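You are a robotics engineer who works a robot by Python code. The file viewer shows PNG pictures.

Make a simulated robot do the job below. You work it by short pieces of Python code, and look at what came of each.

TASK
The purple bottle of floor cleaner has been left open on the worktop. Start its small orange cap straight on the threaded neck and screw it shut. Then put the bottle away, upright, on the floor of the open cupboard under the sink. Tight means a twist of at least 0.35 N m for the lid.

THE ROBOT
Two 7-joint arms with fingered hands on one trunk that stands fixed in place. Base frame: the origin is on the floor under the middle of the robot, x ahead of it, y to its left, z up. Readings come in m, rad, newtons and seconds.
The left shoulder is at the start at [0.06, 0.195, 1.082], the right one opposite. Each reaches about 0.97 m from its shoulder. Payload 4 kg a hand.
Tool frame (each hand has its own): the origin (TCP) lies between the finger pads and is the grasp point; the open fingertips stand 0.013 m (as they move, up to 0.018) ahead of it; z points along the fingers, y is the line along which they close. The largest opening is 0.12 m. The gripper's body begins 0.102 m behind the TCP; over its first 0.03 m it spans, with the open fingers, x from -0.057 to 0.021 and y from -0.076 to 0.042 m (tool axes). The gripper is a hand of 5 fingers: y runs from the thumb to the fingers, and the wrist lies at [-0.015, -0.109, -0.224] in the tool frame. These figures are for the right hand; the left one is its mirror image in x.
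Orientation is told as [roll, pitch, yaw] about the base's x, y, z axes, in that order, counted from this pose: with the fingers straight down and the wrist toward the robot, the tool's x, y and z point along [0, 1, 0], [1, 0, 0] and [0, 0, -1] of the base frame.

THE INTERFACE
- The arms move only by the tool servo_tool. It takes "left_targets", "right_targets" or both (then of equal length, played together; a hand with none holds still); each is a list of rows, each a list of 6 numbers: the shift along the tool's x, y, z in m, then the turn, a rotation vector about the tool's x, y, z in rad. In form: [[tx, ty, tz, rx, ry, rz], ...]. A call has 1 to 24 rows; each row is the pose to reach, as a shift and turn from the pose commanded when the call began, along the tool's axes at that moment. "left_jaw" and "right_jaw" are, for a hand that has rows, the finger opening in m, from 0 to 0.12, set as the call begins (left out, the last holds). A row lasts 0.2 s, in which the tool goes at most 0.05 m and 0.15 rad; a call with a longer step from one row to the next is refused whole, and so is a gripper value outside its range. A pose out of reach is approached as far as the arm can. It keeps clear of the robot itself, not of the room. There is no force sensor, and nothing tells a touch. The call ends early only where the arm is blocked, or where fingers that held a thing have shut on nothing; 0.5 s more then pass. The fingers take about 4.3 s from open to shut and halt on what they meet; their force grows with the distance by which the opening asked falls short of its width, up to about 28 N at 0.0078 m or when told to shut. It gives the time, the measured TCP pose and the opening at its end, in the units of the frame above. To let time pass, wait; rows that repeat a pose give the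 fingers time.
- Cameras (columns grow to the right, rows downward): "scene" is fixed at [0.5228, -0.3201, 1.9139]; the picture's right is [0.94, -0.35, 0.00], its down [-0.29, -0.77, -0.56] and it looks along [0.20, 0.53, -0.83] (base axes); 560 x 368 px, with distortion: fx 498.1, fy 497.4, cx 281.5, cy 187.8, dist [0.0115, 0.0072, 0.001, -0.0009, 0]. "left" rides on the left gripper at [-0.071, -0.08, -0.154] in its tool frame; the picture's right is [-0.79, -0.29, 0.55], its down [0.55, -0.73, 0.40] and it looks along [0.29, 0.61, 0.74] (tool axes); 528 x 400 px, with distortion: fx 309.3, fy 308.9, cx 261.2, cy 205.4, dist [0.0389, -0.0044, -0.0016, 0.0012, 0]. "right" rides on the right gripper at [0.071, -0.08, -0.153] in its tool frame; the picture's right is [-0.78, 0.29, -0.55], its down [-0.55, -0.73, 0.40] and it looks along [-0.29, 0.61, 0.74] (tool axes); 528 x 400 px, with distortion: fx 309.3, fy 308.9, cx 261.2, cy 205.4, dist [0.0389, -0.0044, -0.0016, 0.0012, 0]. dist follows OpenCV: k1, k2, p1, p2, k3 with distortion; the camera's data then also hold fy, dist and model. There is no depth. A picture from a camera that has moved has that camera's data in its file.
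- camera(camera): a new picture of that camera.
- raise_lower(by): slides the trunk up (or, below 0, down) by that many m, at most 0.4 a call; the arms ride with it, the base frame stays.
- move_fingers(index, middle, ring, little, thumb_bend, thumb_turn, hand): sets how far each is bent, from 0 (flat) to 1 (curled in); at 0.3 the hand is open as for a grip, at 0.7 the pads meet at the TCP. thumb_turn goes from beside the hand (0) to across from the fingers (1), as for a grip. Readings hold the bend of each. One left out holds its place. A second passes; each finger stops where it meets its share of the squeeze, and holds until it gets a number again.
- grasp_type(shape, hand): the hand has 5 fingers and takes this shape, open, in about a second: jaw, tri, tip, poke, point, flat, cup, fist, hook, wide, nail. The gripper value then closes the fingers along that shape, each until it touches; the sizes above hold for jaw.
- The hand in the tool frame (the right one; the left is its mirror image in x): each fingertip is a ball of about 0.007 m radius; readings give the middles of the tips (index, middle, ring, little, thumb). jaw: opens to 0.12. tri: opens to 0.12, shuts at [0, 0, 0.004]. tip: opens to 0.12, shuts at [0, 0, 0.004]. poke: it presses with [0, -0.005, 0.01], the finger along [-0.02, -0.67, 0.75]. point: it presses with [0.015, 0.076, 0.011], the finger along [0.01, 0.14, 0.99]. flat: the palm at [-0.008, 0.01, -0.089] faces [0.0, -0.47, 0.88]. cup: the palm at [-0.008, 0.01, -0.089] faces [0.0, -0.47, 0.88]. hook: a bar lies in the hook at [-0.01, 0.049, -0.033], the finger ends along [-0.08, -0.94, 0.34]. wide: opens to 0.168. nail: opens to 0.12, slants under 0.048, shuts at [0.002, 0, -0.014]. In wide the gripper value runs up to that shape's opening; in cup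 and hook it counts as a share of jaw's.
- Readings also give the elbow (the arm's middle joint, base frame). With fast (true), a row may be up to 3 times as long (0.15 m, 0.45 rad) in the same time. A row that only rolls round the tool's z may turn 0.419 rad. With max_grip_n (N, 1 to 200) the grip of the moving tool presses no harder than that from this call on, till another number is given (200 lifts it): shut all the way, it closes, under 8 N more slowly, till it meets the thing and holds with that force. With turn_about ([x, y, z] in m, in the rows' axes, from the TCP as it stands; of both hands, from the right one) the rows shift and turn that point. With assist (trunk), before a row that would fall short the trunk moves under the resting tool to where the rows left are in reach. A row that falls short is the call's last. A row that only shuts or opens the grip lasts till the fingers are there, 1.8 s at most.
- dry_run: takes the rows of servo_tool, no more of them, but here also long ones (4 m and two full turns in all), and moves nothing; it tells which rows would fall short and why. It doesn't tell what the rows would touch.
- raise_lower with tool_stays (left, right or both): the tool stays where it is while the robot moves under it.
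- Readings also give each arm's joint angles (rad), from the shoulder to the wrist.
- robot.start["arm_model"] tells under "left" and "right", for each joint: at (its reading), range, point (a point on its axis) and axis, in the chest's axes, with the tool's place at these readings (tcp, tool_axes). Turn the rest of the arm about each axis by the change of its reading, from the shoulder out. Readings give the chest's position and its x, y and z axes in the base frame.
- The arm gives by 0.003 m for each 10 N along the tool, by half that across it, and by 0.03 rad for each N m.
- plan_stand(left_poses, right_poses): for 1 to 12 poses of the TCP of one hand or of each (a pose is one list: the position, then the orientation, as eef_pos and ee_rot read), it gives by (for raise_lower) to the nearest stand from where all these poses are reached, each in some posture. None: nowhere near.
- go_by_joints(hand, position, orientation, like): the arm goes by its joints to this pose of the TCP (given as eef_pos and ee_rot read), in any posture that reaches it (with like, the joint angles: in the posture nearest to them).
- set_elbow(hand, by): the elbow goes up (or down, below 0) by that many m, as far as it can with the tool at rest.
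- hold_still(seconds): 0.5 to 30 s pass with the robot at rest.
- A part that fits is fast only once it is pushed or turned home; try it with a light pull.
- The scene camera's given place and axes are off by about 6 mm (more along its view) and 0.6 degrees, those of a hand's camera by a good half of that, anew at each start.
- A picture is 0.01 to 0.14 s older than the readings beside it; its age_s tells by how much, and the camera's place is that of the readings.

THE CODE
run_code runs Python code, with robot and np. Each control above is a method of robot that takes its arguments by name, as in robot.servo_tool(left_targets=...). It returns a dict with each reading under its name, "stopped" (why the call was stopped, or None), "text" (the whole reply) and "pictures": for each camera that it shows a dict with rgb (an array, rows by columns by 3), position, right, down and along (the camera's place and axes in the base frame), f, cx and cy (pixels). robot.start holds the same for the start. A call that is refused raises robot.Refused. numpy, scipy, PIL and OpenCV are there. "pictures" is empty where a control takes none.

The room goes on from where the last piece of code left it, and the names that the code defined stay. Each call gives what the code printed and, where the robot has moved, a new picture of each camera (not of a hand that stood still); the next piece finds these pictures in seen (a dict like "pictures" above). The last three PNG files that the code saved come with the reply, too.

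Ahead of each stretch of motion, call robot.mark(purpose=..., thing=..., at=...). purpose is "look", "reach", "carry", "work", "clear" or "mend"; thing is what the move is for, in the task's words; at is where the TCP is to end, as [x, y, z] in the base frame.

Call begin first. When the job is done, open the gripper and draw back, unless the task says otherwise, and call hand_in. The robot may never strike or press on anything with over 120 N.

Request:
begin()

```text
The code runs in /workdir/runs/start0.
time: 0.0
left_eef_pos: [0.5225, 0.3329, 1.296]
left_ee_rot: [-0.001, 0.002, 0.0]
left_width: 0.1197
left_shape: jaw
left_bend: [0.3, 0.3, 0.3, 0.3, 0.3, 0.97]
left_fingertips: [[-0.006, 0.0669, 0.0055], [0.011, 0.0671, 0.0053], [0.0284, 0.0676, 0.0005], [0.0435, 0.0701, -0.0176], [0.0006, -0.0668, 0.0021]]
left_joint angles: [0.103, -0.094, 0.264, 1.532, -0.4, 1.105, 0.12]
left_elbow: [0.0668, 0.3048, 1.4174]
right_eef_pos: [0.4884, -0.036, 1.3583]
right_ee_rot: [-0.001, 0.002, 0.0]
right_width: 0.1196
right_shape: jaw
right_bend: [0.3, 0.3, 0.3, 0.3, 0.3, 0.97]
right_fingertips: [[0.0063, 0.0675, 0.0044], [-0.0113, 0.067, 0.0051], [-0.0283, 0.0687, 0.0002], [-0.0423, 0.0689, -0.0181], [0.0001, -0.0673, 0.0017]]
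right_joint angles: [-0.717, 0.134, 0.185, 1.447, -0.733, 1.405, 0.846]
right_elbow: [0.1191, -0.2566, 1.4258]
trunk travel left (down, up): [-0.504, 0.086]
chest position: [0.0013, 0.0007, 1.0825]
chest axes: [[1.0, -0.0002, -0.0011], [0.0002, 1.0, -0.0006], [0.0011, 0.0006, 1.0]]
at 0 s; pictures: scene, right, left
```

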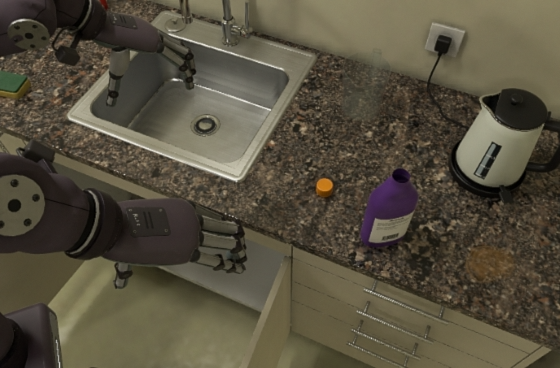

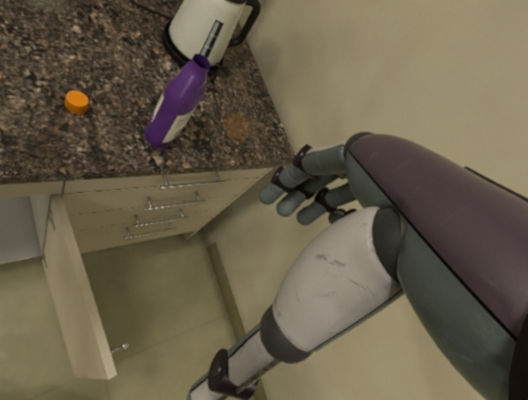

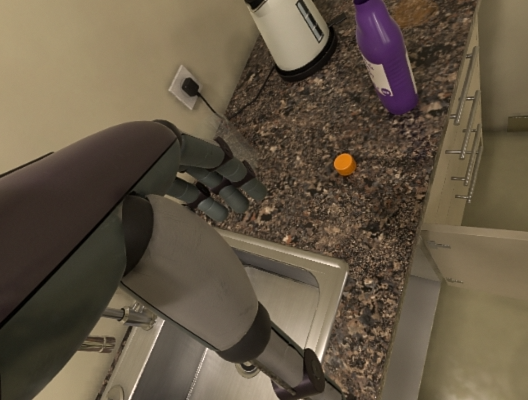

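```python
import cv2, json
from PIL import Image
S=robot.start
print(S.keys())
for k,p in S['pictures'].items():
    print(k,{a:(np.round(b,4).tolist() if a not in('rgb','model') else None) for a,b in p.items()})
print(S['arm_model'])
def save(name,rgb,s=2,box=None):
    im=Image.fromarray(rgb)
    if box: im=im.crop(box)
    im=im.resize((im.width*s,im.height*s),Image.BICUBIC); im.save(name)
for k,p in S['pictures'].items(): save(k+'0.png',p['rgb'],3)
```

```text
dict_keys(['stopped', 'text', 'time', 'left_eef_pos', 'left_ee_rot', 'left_width', 'left_shape', 'left_bend', 'left_fingertips', 'left_joint angles', 'left_elbow', 'right_eef_pos', 'right_ee_rot', 'right_width', 'right_shape', 'right_bend', 'right_fingertips', 'right_joint angles', 'right_elbow', 'trunk travel left (down, up)', 'chest position', 'chest axes', 'pictures', 'arm_model'])
scene {'position': [0.5228, -0.3201, 1.9139], 'right': [0.9369, -0.3496, 0.0], 'down': [-0.289, -0.7747, -0.5624], 'along': [0.1966, 0.5269, -0.8269], 'f': 498.1, 'cx': 281.5, 'cy': 187.8, 'fy': 497.4, 'dist': [0.0115, 0.0072, 0.001, -0.0009, 0.0], 'model': None, 'age_s': 0.101, 'rgb': None}
right {'position': [0.4089, 0.0362, 1.5117], 'right': [0.2889, -0.7849, 0.5481], 'down': [-0.7365, -0.548, -0.3966], 'along': [0.6117, -0.2891, -0.7364], 'f': 309.3, 'cx': 261.2, 'cy': 205.4, 'fy': 308.9, 'dist': [0.0389, -0.0044, -0.0016, 0.0012, 0.0], 'model': None, 'age_s': 0.095, 'rgb': None}
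left {'position': [0.4422, 0.2612, 1.4507], 'right': [-0.2931, -0.7853, -0.5453], 'down': [-0.7353, 0.5497, -0.3964], 'along': [0.6111, 0.2848, -0.7385], 'f': 309.3, 'cx': 261.2, 'cy': 205.4, 'fy': 308.9, 'dist': [0.0389, -0.0044, -0.0016, 0.0012, 0.0], 'model': None, 'age_s': 0.098, 'rgb': None}
{'left': {'at': [0.10263, -0.09355, 0.26337, 1.53257, -0.39968, 1.10549, 0.1199], 'range': [[-2.25147, 2.25147], [-1.46608, 2.05949], [-2.56563, 2.56563], [0.03491, 2.56563], [-2.86234, 2.86234], [-2.00713, 2.00713], [-3.00197, 3.00197]], 'point': [[0.059, 0.1371, -0.1557], [0.0588, 0.194, 0.0005], [0.0489, 0.2291, 0.0997], [0.0627, 0.3064, 0.3365], [0.1685, 0.3069, 0.3916], [0.41, 0.3455, 0.4388], [0.4522, 0.3456, 0.3829]], 'axis': [[-0.001, 0.3424, 0.9396], [-0.102, 0.9346, -0.3407], [0.094, -0.3319, -0.9386], [0.1594, 0.9357, -0.3148], [-0.9784, 0.1072, -0.1766], [0.0957, 0.9927, 0.0728], [-0.6027, -0.0004, 0.798]], 'slides': [False, False, False, False, False, False, False], 'tcp': [0.5189, 0.3307, 0.2152], 'tool_axes': [[0.0002, 1.0, 0.0007], [1.0, -0.0002, 0.001], [0.001, 0.0007, -1.0]]}, 'right': {'at': [-0.71681, 0.13491, 0.185, 1.44635, -0.73321, 1.40464, 0.84701], 'range': [[-2.25147, 2.25147], [-1.46608, 2.05949], [-2.56563, 2.56563], [0.03491, 2.56563], [-2.86234, 2.86234], [-2.00713, 2.00713], [-3.00197, 3.00197]], 'point': [[0.059, -0.1382, -0.1558], [0.0588, -0.1953, 0.0002], [0.0694, -0.2225, 0.1018], [0.1173, -0.2567, 0.3443], [0.1884, -0.1863, 0.4092], [0.3766, -0.0516, 0.5015], [0.4187, -0.0516, 0.4456]], 'axis': [[0.001, 0.3434, -0.9392], [-0.6573, 0.708, 0.2582], [0.1004, -0.2573, 0.9611], [-0.7835, 0.5749, 0.2357], [0.6209, 0.7387, 0.2622], [-0.5979, 0.6626, -0.4511], [0.6026, 0.0005, -0.798]], 'slides': [False, False, False, False, False, False, False], 'tcp':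 [0.4854, -0.0365, 0.2779], 'tool_axes': [[0.0001, 1.0, 0.0008], [1.0, -0.0001, 0.001], [0.001, 0.0008, -1.0]]}}
at 0 s; pictures: scene0.png, right0.png, left0.png
```

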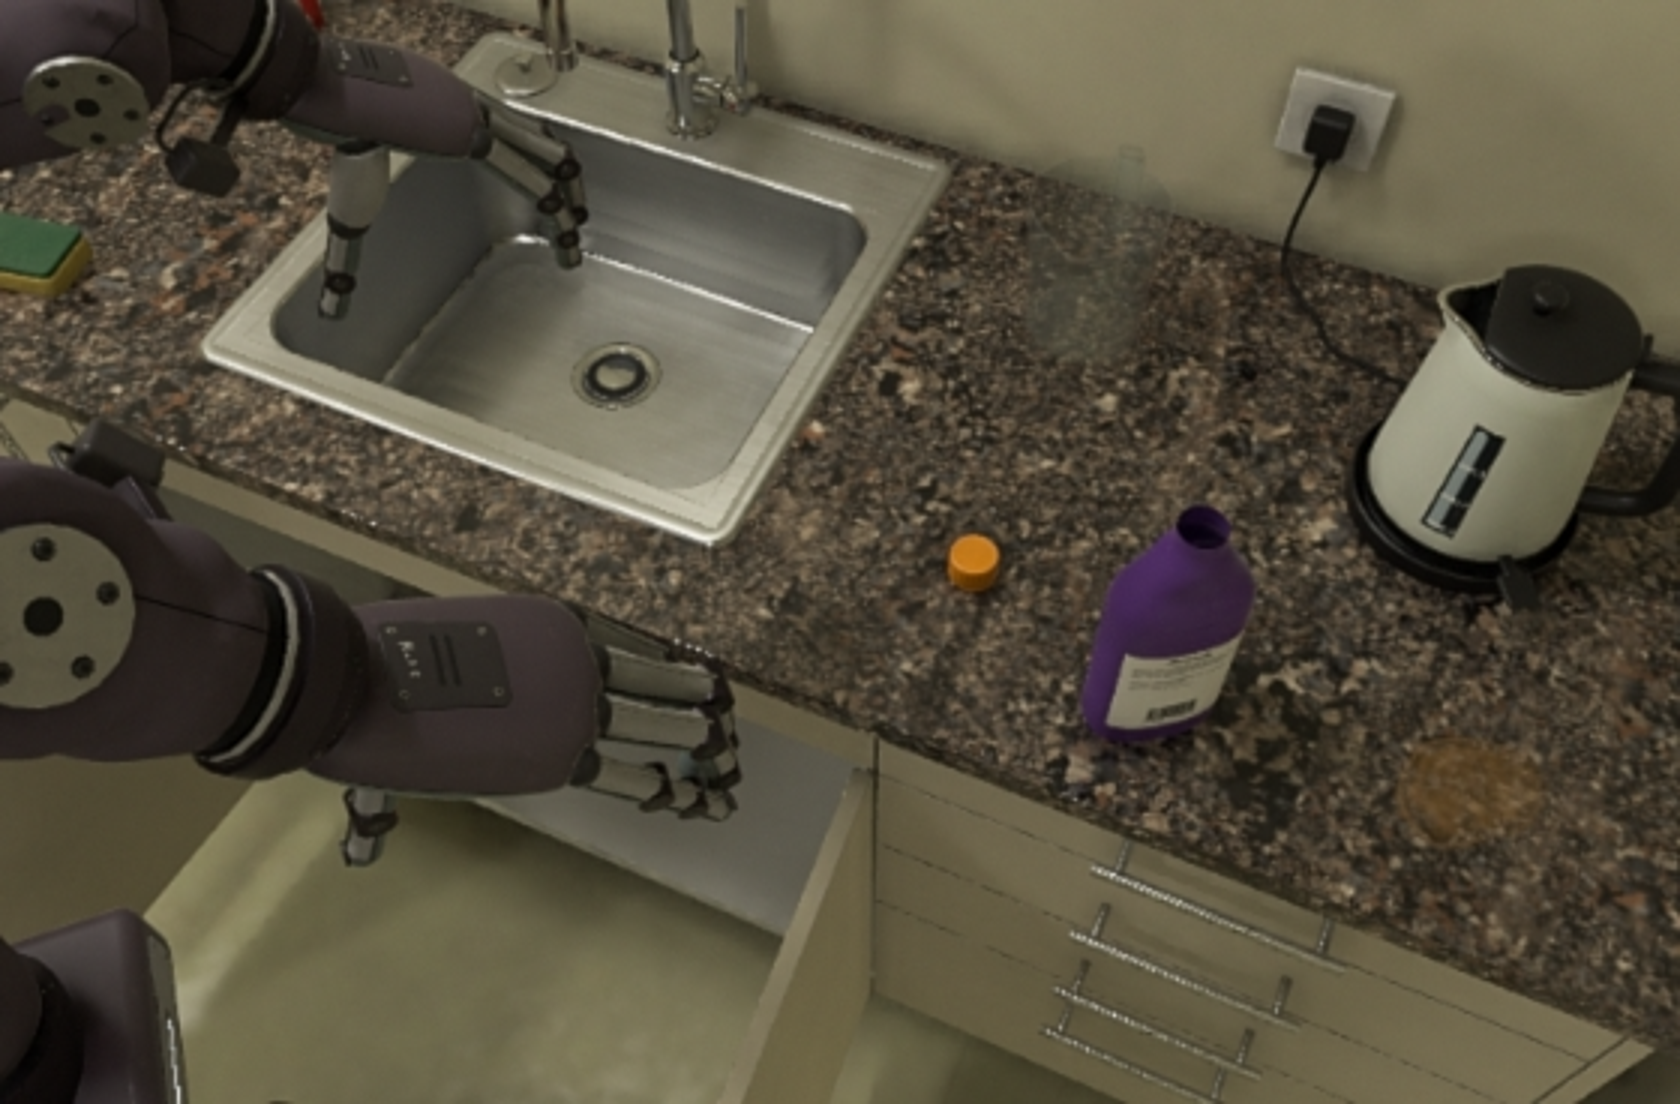

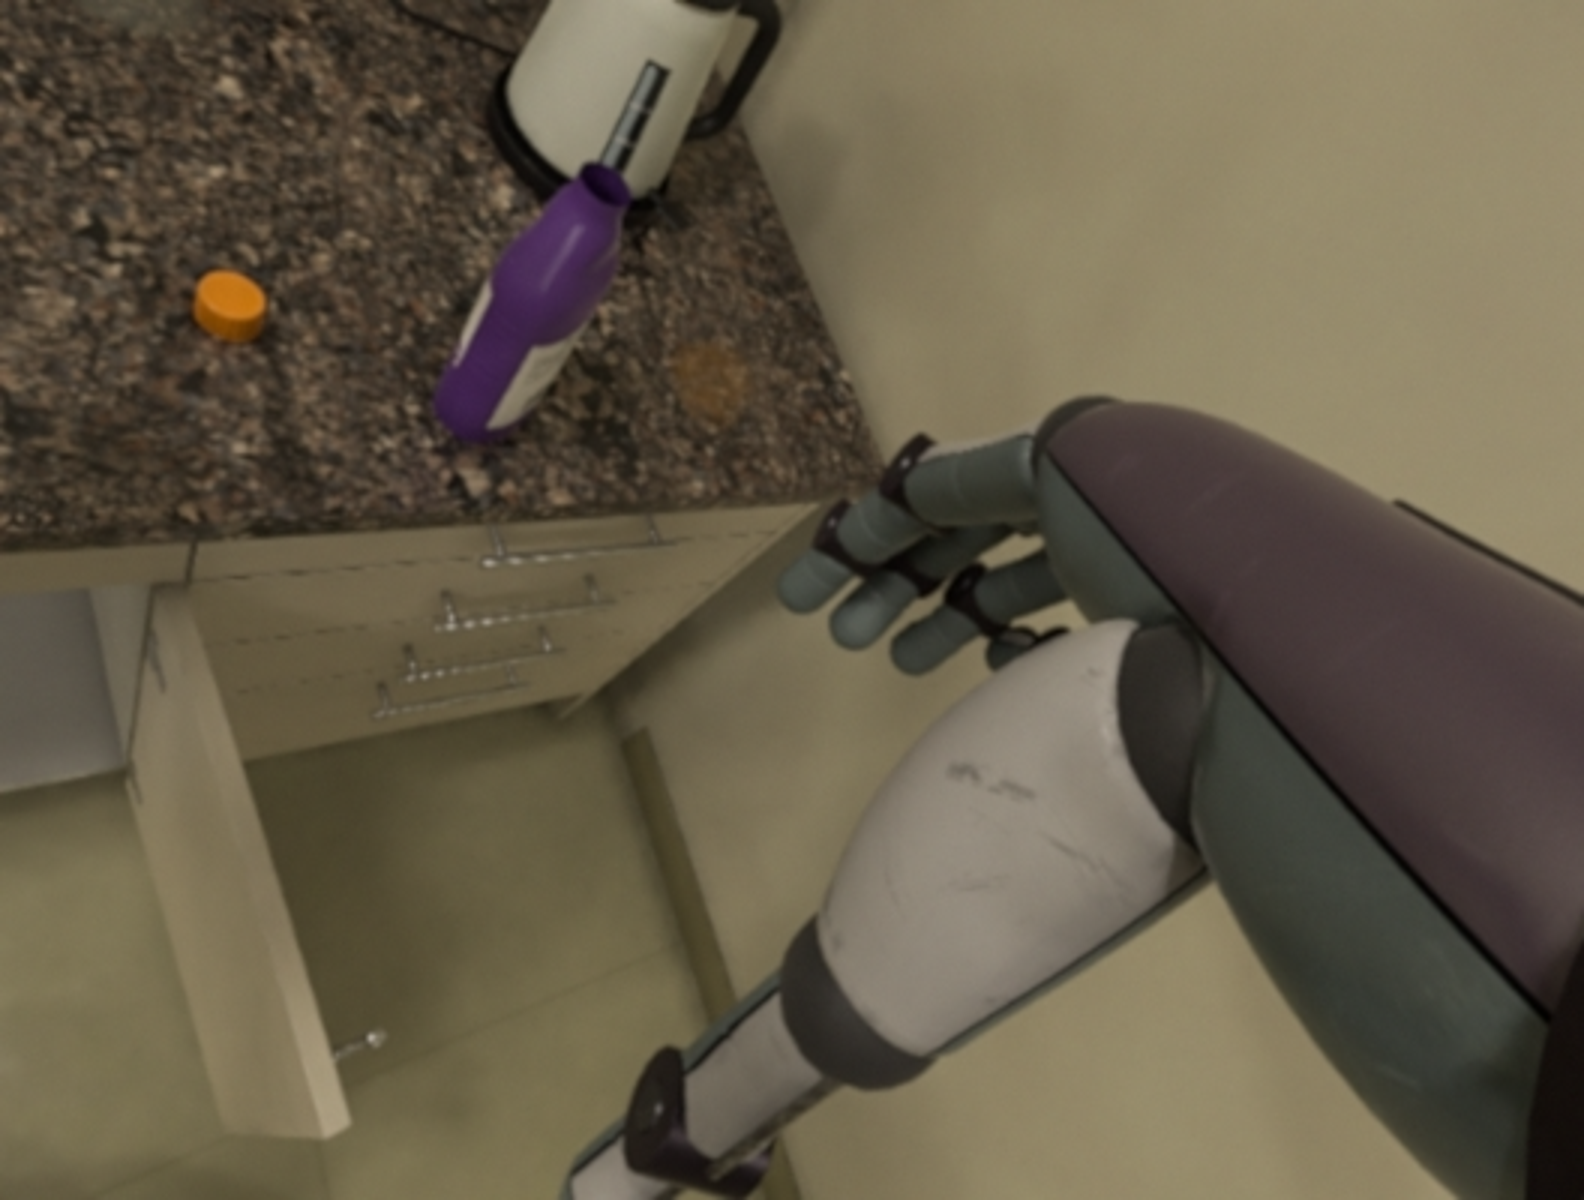

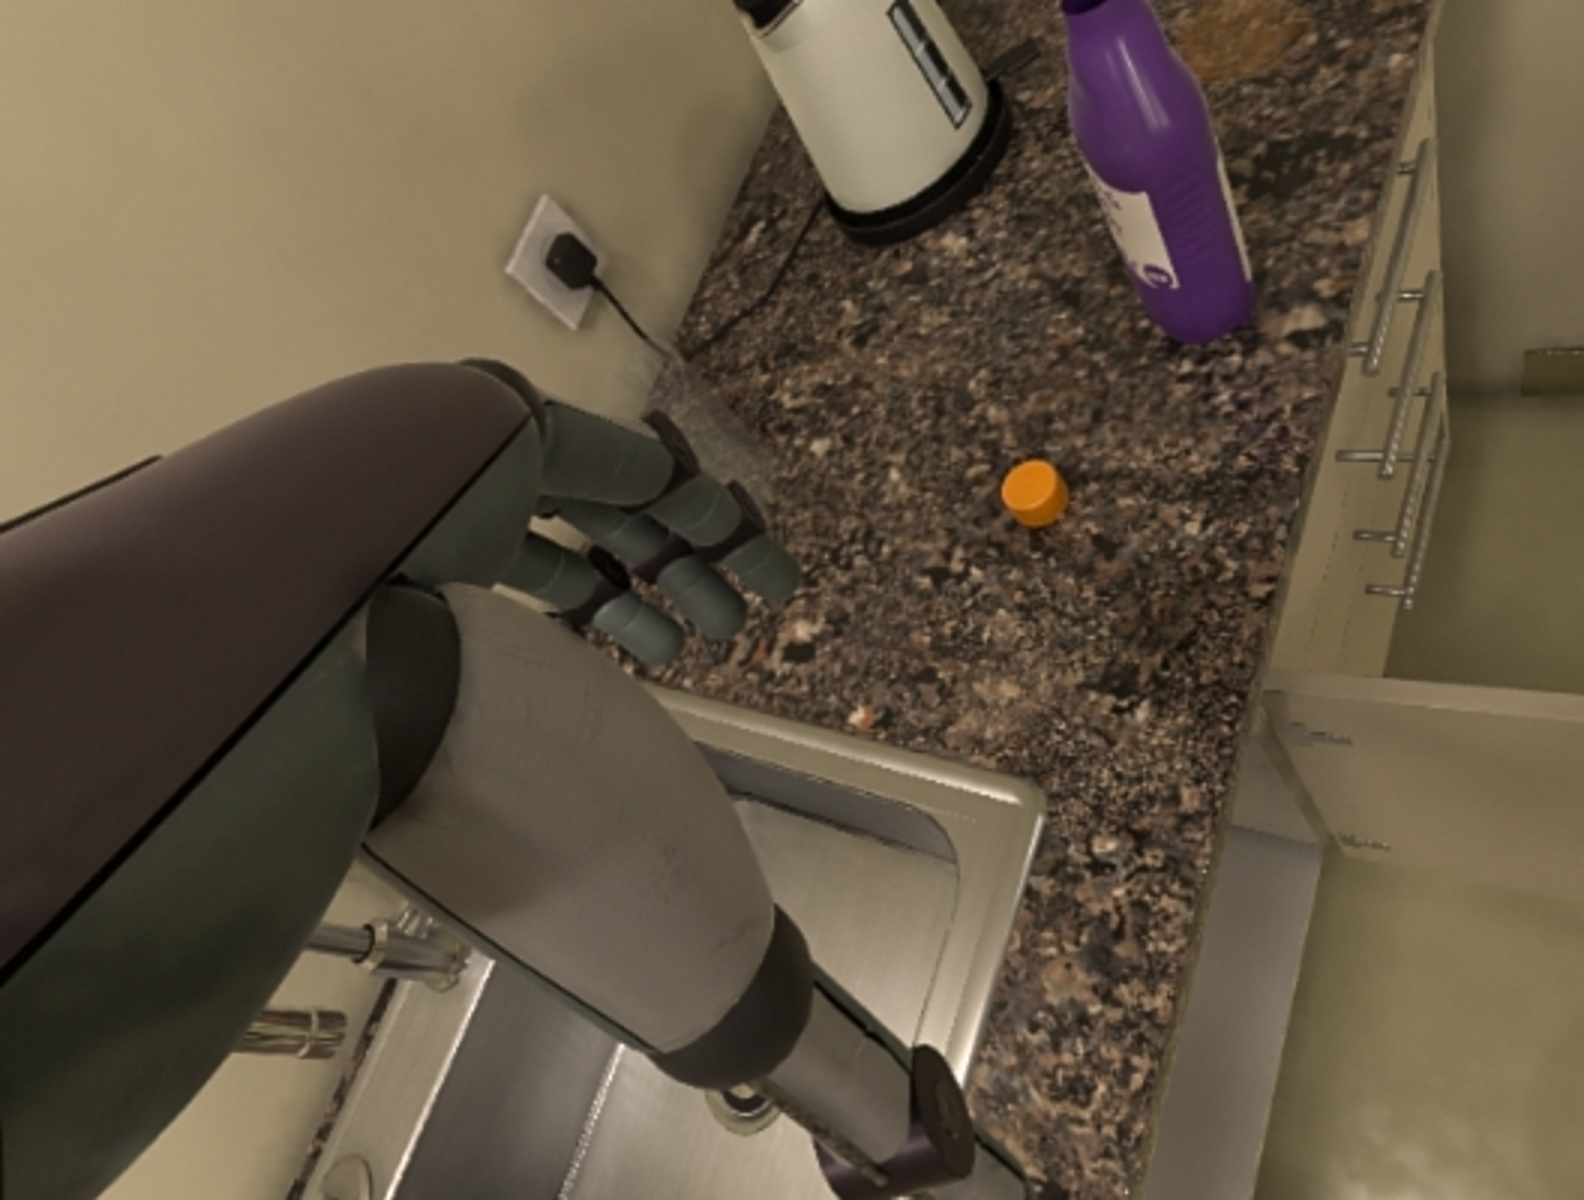

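```python
from scipy.spatial.transform import Rotation as Rot
from scipy.optimize import least_squares
np.set_printoptions(precision=4,suppress=True)
def K(p): return np.array([[p['f'],0,p['cx']],[0,p.get('fy',p['f']),p['cy']],[0,0,1.]])
def Rc(p): return np.array([p['right'],p['down'],p['along']],float)
def ray(p,u,v):
    n=cv2.undistortPoints(np.array([[[u,v]]],float),K(p),np.array(p['dist'],float))[0,0]
    d=Rc(p).T@np.array([n[0],n[1],1.]); return np.array(p['position'],float),d/np.linalg.norm(d)
def proj(p,X):
    X=np.atleast_2d(np.array(X,float)); Xc=(X-np.array(p['position']))@Rc(p).T
    uv,_=cv2.projectPoints(Xc,np.zeros(3),np.zeros(3),K(p),np.array(p['dist'],float)); return uv[:,0,:]
def tri(obs):
    A=np.zeros((3,3));b=np.zeros(3)
    for p,u,v in obs:
        o,d=ray(p,u,v);M=np.eye(3)-np.outer(d,d);A+=M;b+=M@o
    X=np.linalg.solve(A,b)
    return X,[np.round(proj(p,X)[0]-[u,v],1).tolist() for p,u,v in obs]
def onz(p,u,v,z):
    o,d=ray(p,u,v); return o+d*(z-o[2])/d[2]
P0=S['pictures']; sc,r0,l0=P0['scene'],P0['right'],P0['left']
def t3(x): return (x+0.5)/3-0.5
def T3(obs): return tri([(p,t3(u),t3(v)) for p,u,v in obs])
print('cap top',T3([(sc,974,554),(r0,231,295),(l0,1030,486)]))
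print('neck top',T3([(sc,1203,526),(r0,605,185)]))
print('sink corner',T3([(sc,712,540),(l0,1043,785)]))
print('stain',T3([(sc,1470,790),(r0,710,380),(l0,1240,30)]))
print('door hinge top',T3([(sc,866,768),(r0,175,587),(l0,1275,682)]))
print('spot',T3([(sc,812,432),(l0,862,716)]))
print('spot2',T3([(sc,1080,765),(r0,470,478),(l0,1305,320)]))
print('spot3',T3([(sc,1107,402),(r0,229,86),(l0,820,447)]))
print('floor corner',T3([(r0,127,768),(l0,1322,845)]))
print('handle left end',T3([(sc,1092,869),(r0,484,563),(l0,1370,372)]))
```

```text
cap top (array([0.8453, 0.2648, 0.9371]), [[-1.6, 4.7], [-1.0, -3.0], [-2.9, -1.3]])
neck top (array([0.9224, 0.1086, 1.1429]), [[-0.4, 5.4], [-1.3, -6.3]])
sink corner (array([0.6568, 0.3516, 0.9456]), [[-1.6, 2.0], [-3.1, -2.1]])
stain (array([ 1.1053, -0.0395,  0.9139]), [[-3.1, 5.7], [1.5, -2.8], [-3.5, 0.9]])
door hinge top (array([0.7269, 0.2066, 0.7506]), [[-4.1, 4.9], [-0.7, -1.6], [-5.5, -4.1]])
spot (array([0.7744, 0.444 , 0.9217]), [[-1.1, 2.5], [-3.0, -1.4]])
spot2 (array([0.8471, 0.0778, 0.9168]), [[-3.4, 5.1], [1.0, -2.7], [-4.5, -0.7]])
spot3 (array([1.0283, 0.3866, 0.9104]), [[-0.5, 4.8], [-1.8, -3.3], [-2.3, -1.0]])
floor corner (array([0.7374, 0.2284, 0.1779]), [[-0.1, 0.1], [-0.1, -0.1]])
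handle left end (array([0.8552, 0.037 , 0.8118]), [[-2.3, 4.1], [-0.3, -2.3], [-2.5, -1.2]])
at 0 s; pictures: none, as the robot has not moved
```

```python
def ortho(p,z,x0=0.3,x1=1.5,y0=-0.4,y1=0.9,res=0.0015):
    xs=np.arange(x1,x0,-res); ys=np.arange(y1,y0,-res)
    X,Y=np.meshgrid(xs,ys,indexing='ij')
    W=np.stack([X.ravel(),Y.ravel(),np.full(X.size,z)],1)
    Xc=(W-np.array(p['position']))@Rc(p).T
    zz=np.maximum(Xc[:,2],1e-3);a=Xc[:,0]/zz;b=Xc[:,1]/zz
    k1,k2,p1,p2,k3=p['dist'];r2=a*a+b*b
    rad=1+k1*r2+k2*r2*r2
    u=(a*rad+2*p1*a*b+p2*(r2+2*a*a))*p['f']+p['cx'];v=(b*rad+p1*(r2+2*b*b)+2*p2*a*b)*p['fy']+p['cy']
    bad=(r2>2.5)|(Xc[:,2]<0.01);u[bad]=-10;v[bad]=-10
    im=cv2.remap(p['rgb'],u.reshape(X.shape).astype('f4'),v.reshape(X.shape).astype('f4'),cv2.INTER_CUBIC)
    return im,xs,ys
ims=[ortho(p,0.915)[0] for p in (sc,r0,l0)]
for n,im in zip('abc',ims):
    im=im.copy()
    for x in np.arange(0.3,1.5,0.1):
        r=int((1.5-x)/0.0015); cv2.line(im,(0,r),(10,r),(255,255,0),1); cv2.putText(im,'%.1f'%x,(12,r),0,0.4,(255,255,0))
    for y in np.arange(-0.4,0.9,0.1):
        c=int((0.9-y)/0.0015); cv2.line(im,(c,0),(c,10),(255,255,0),1); cv2.putText(im,'%.1f'%y,(c,22),0,0.4,(255,255,0))
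    save('o'+n+'.png',im,1)
```

```text
at 0 s; pictures: oa.png, ob.png, oc.png
```

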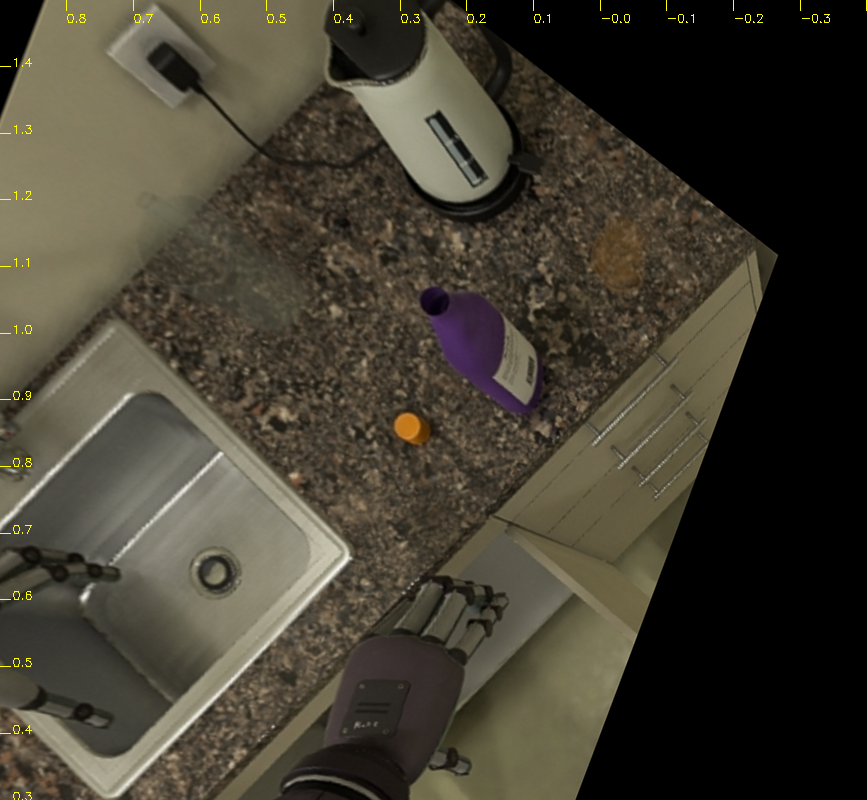

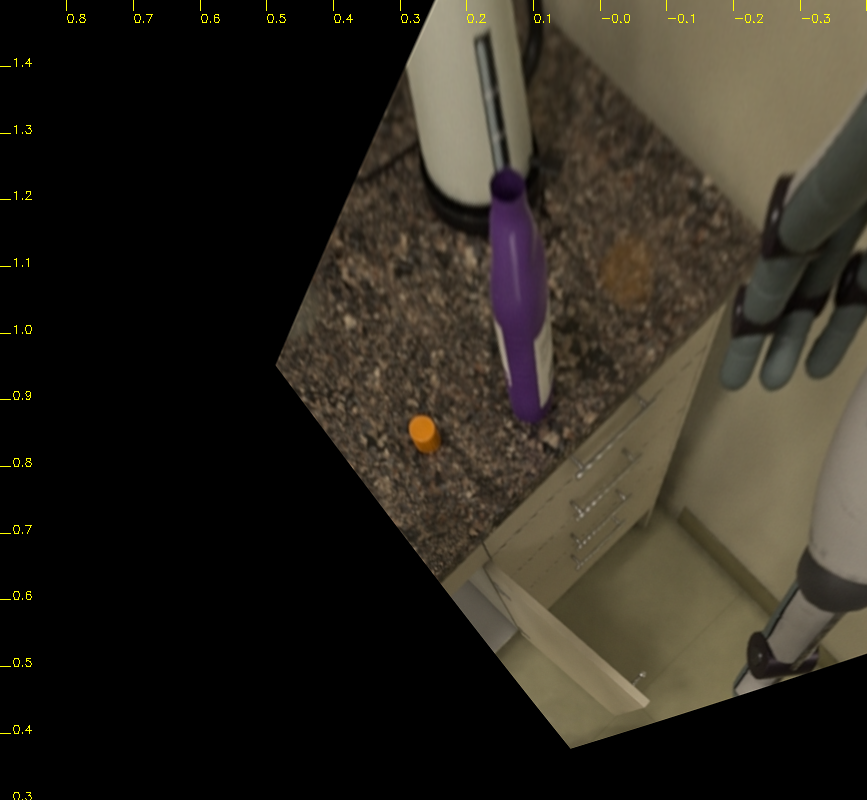

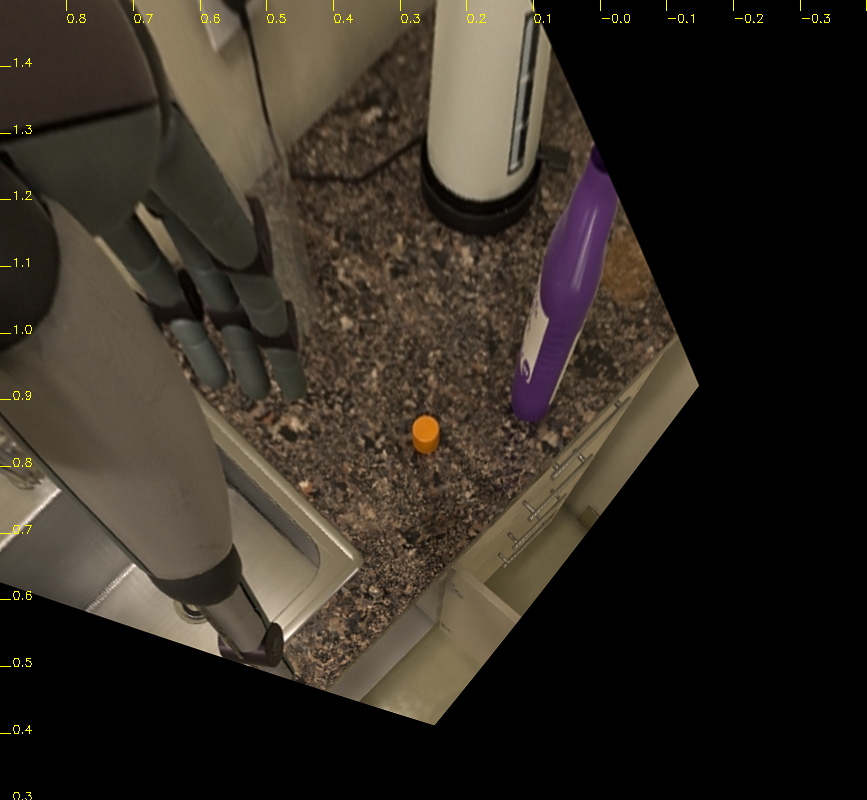

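```python
def hp(im):
    g=cv2.cvtColor(im,cv2.COLOR_RGB2GRAY).astype('f4'); return cv2.GaussianBlur(g,(0,0),1.0)-cv2.GaussianBlur(g,(0,0),8)
def match(pa,pb,z,step=22,h=18,sr=22,thr=0.7,res=0.0015,**kw):
    A,xs,ys=ortho(pa,z,res=res,**kw);B,_,_=ortho(pb,z,res=res,**kw);a=hp(A);b=hp(B);out=[]
    va=A.sum(2)>0;vb=B.sum(2)>0
    for i in range(h+sr,len(xs)-h-sr,step):
        for j in range(h+sr,len(ys)-h-sr,step):
            if not va[i-h:i+h+1,j-h:j+h+1].all() or not vb[i-h:i+h+1,j-h:j+h+1].all(): continue
            t=a[i-h:i+h+1,j-h:j+h+1]
            if np.percentile(np.abs(t),30)<2.0: continue
            m=cv2.matchTemplate(b[i-h-sr:i+h+sr+1,j-h-sr:j+h+sr+1],t,cv2.TM_CCOEFF_NORMED)
            r,c=np.unravel_index(m.argmax(),m.shape)
            if m[r,c]<thr or r in(0,2*sr) or c in (0,2*sr): continue
            m2=m.copy();m2[max(0,r-4):r+5,max(0,c-4):c+5]=-1
            if m2.max()>m[r,c]-0.25: continue
            dr=(m[r-1,c]-m[r+1,c])/(2*(m[r-1,c]-2*m[r,c]+m[r+1,c]));dc=(m[r,c-1]-m[r,c+1])/(2*(m[r,c-1]-2*m[r,c]+m[r,c+1]))
            Xa=[xs[i],ys[j],z];Xb=[xs[i]-(r+dr-sr)*res,ys[j]-(c+dc-sr)*res,z]
            out.append((proj(pa,Xa)[0],proj(pb,Xb)[0],Xa,Xb,m[r,c]))
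    return out
M={}
for n,(a,b) in {'sr':(sc,r0),'sl':(sc,l0),'rl':(r0,l0)}.items():
    M[n]=match(a,b,0.915); d=np.array([np.subtract(m[3],m[2]) for m in M[n]]); print(n,len(d),np.median(d,0),d.std(0))
# fingertips overlay
def tool_R(rot): 
    return Rot.from_euler('xyz',rot).as_matrix()@np.array([[0,1,0],[1,0,0],[0,0,-1.]]).T
for h,p in (('right',r0),('left',l0)):
    R=tool_R(S[h+'_ee_rot']);T=np.array(S[h+'_eef_pos'])
    print(h,R.T@(np.array(p['position'])-T),(Rc(p)@R))
    uv=proj(p,np.array(S[h+'_fingertips'])@R.T+T);print(uv)
    im=cv2.resize(p['rgb'],None,fx=8,fy=8,interpolation=cv2.INTER_CUBIC)
    for (u,v),t in zip(uv,S[h+'_fingertips']):
        dd=np.linalg.norm(R@t+T-p['position'])
        cv2.circle(im,(int((u+.5)*8),int((v+.5)*8)),int(0.007/dd*309*8),(255,0,0),1)
    save(h+'tips.png',im[130*8:250*8,190*8:350*8],1)
```

```text
sr 141 [-0.02   -0.0146  0.    ] [0.0053 0.0035 0.    ]
sl 176 [-0.016  -0.0144  0.    ] [0.0039 0.0025 0.    ]
rl 106 [-0.0002  0.0038  0.    ] [0.0015 0.0016 0.    ]
right [ 0.072  -0.0798 -0.1533] [[-0.7854  0.2878 -0.5479]
 [-0.5476 -0.7357  0.3986]
 [-0.2884  0.6132  0.7355]]
[[271.6756 192.3626]
 [289.2865 206.4427]
 [311.0104 214.5322]
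 [342.4482 215.2205]
 [206.7065 407.4943]]
left [-0.0719 -0.0806 -0.1545] [[-0.7848 -0.292   0.5467]
 [ 0.5501 -0.7345  0.3973]
 [ 0.2855  0.6126  0.737 ]]
[[251.2497 193.7494]
 [233.4398 206.1467]
 [211.884  215.7861]
 [179.389  215.1374]
 [314.9782 404.4703]]
at 0 s; pictures: righttips.png, lefttips.png
```

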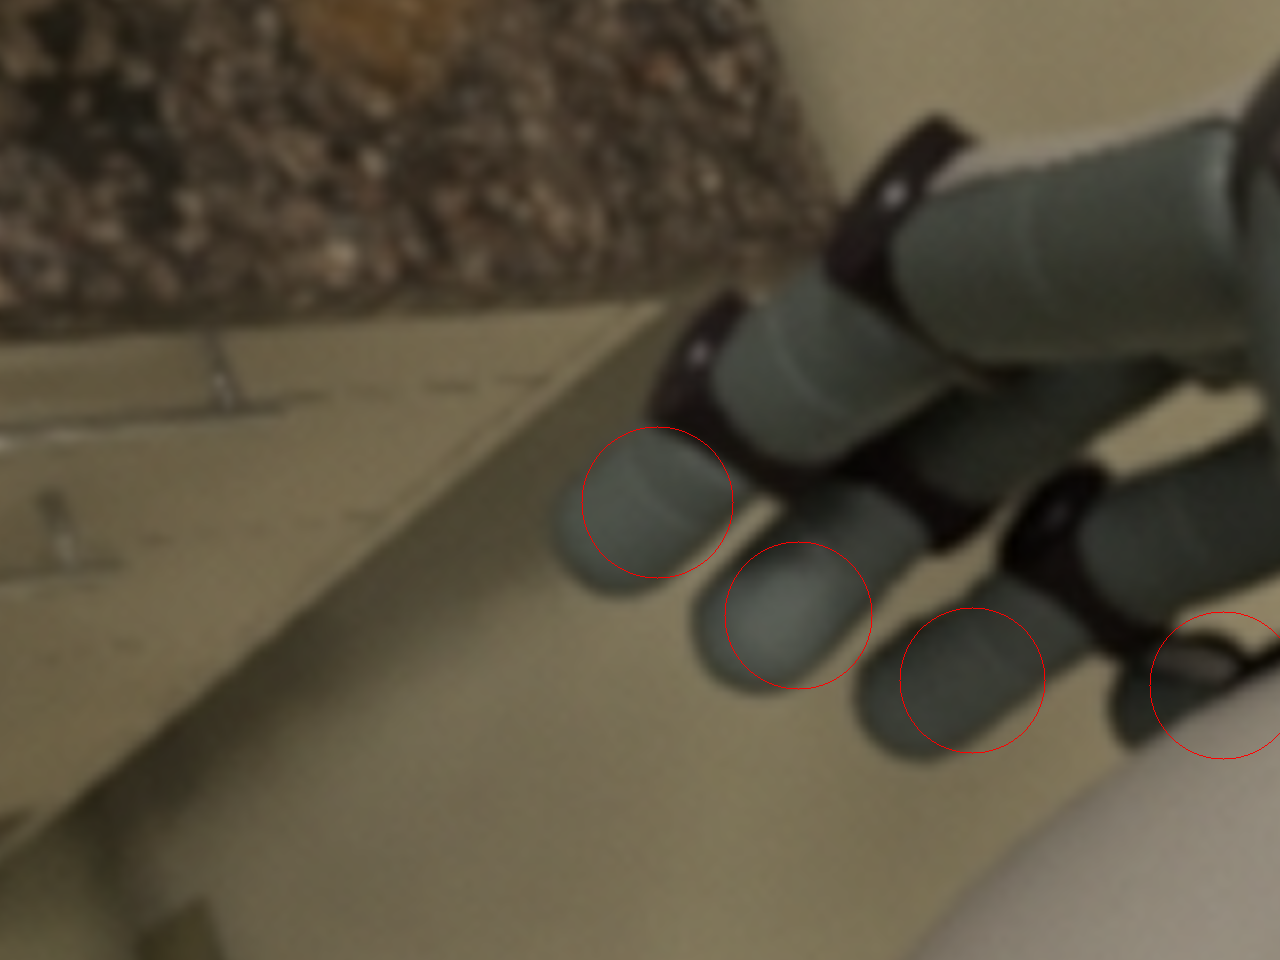

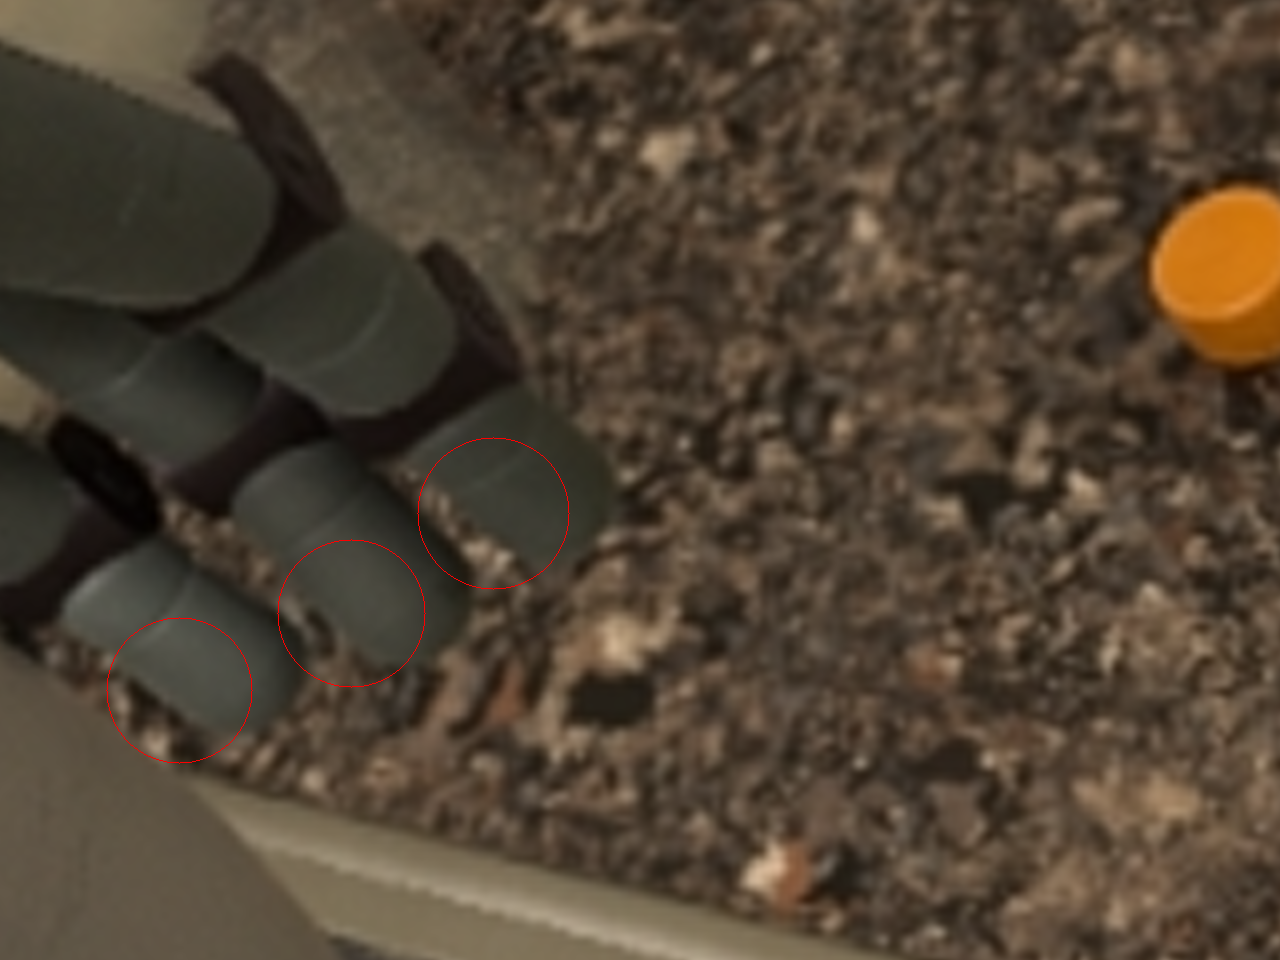

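```python
def corr(p,c):
    q=dict(p);R=Rc(p); U,_,Vt=np.linalg.svd(R);R=U@Vt
    q['position']=np.array(p['position'])+R.T@c[:3]
    R2=Rot.from_rotvec(c[3:6]).as_matrix()@R
    q['right'],q['down'],q['along']=R2; return q
def rays(p,uv):
    n=cv2.undistortPoints(np.array(uv,float).reshape(-1,1,2),K(p),np.array(p['dist'],float))[:,0]
    d=np.c_[n,np.ones(len(n))]@Rc(p); return np.array(p['position'],float),d/np.linalg.norm(d,axis=1)[:,None]
def onzs(p,uv,z):
    o,d=rays(p,uv);return o+d*((z-o[2])/d[:,2])[:,None]
PAIRS=[('scene',sc,'right',r0,M['sr']),('scene',sc,'left',l0,M['sl']),('right',r0,'left',l0,M['rl'])]
IDX={'scene':0,'right':6,'left':12}
SIG=np.array([.0035,.0035,.007,.007,.007,.007]+[.002,.002,.004,.004,.004,.004]*2)
def resid(x):
    out=[x[:18]/SIG]
    for na,pa,nb,pb,m in PAIRS:
        a=corr(pa,x[IDX[na]:IDX[na]+6]);b=corr(pb,x[IDX[nb]:IDX[nb]+6])
        ua=np.array([k[0] for k in m]);ub=np.array([k[1] for k in m])
        out.append((proj(b,onzs(a,ua,x[18]))-ub).ravel()/0.5)
    return np.concatenate(out)
sol=least_squares(resid,np.r_[np.zeros(18),0.915],loss='soft_l1',f_scale=2,x_scale=0.003)
X=sol.x;print(X[:18].reshape(3,6),X[18],np.std(sol.fun[18:])*.5)
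print(np.sqrt(np.diag(np.linalg.inv(sol.jac.T@sol.jac))))
def C(n,p): return corr(p,X[IDX[n]:IDX[n]+6])
scc,r0c,l0c=C('scene',sc),C('right',r0),C('left',l0)
print('cap top',T3([(scc,974,554),(r0c,231,295),(l0c,1030,486)]))
print('neck top',T3([(scc,1203,526),(r0c,605,185)]))
print('sink corner',T3([(scc,712,540),(l0c,1043,785)]))
print('door hinge top',T3([(scc,866,768),(r0c,175,587),(l0c,1275,682)]))
print('floor corner',T3([(r0c,127,768),(l0c,1322,845)]))
print('handle left end',T3([(scc,1092,869),(r0c,484,563),(l0c,1370,372)]))
save('a.png',sc['rgb'],8,(300,155,440,260));save('b.png',r0['rgb'],7,(50,40,220,160));save('c.png',l0['rgb'],6,(310,0,450,190))
```

```text
[[-0.0003  0.0085  0.0066  0.0039  0.0045 -0.0074]
 [ 0.0013 -0.0019 -0.0053 -0.0025 -0.002   0.0072]
 [-0.0001  0.0011  0.0021 -0.0048  0.0002 -0.0009]] 0.915888788762137 0.2789873970032869
[0.0028 0.0025 0.0054 0.0013 0.0026 0.0025 0.0017 0.0017 0.0025 0.0021
 0.0018 0.0023 0.0017 0.0018 0.0028 0.002  0.0018 0.0023 0.0059]
cap top (array([0.8408, 0.2618, 0.938 ]), [[-0.2, 0.2], [0.1, 0.2], [-0.5, -0.2]])
neck top (array([0.9131, 0.1038, 1.1461]), [[-0.0, 0.4], [-0.1, -0.5]])
sink corner (array([0.655 , 0.3493, 0.9379]), [[0.3, -0.4], [0.6, 0.4]])
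door hinge top (array([0.7249, 0.2046, 0.7464]), [[-1.6, 1.6], [-0.4, 0.6], [-3.0, -2.3]])
floor corner (array([0.7432, 0.2276, 0.1638]), [[0.4, -0.4], [0.3, 0.5]])
handle left end (array([0.8516, 0.0346, 0.812 ]), [[0.3, -0.1], [-0.5, 0.2], [0.3, -0.4]])
at 0 s; pictures: a.png, b.png, c.png
```

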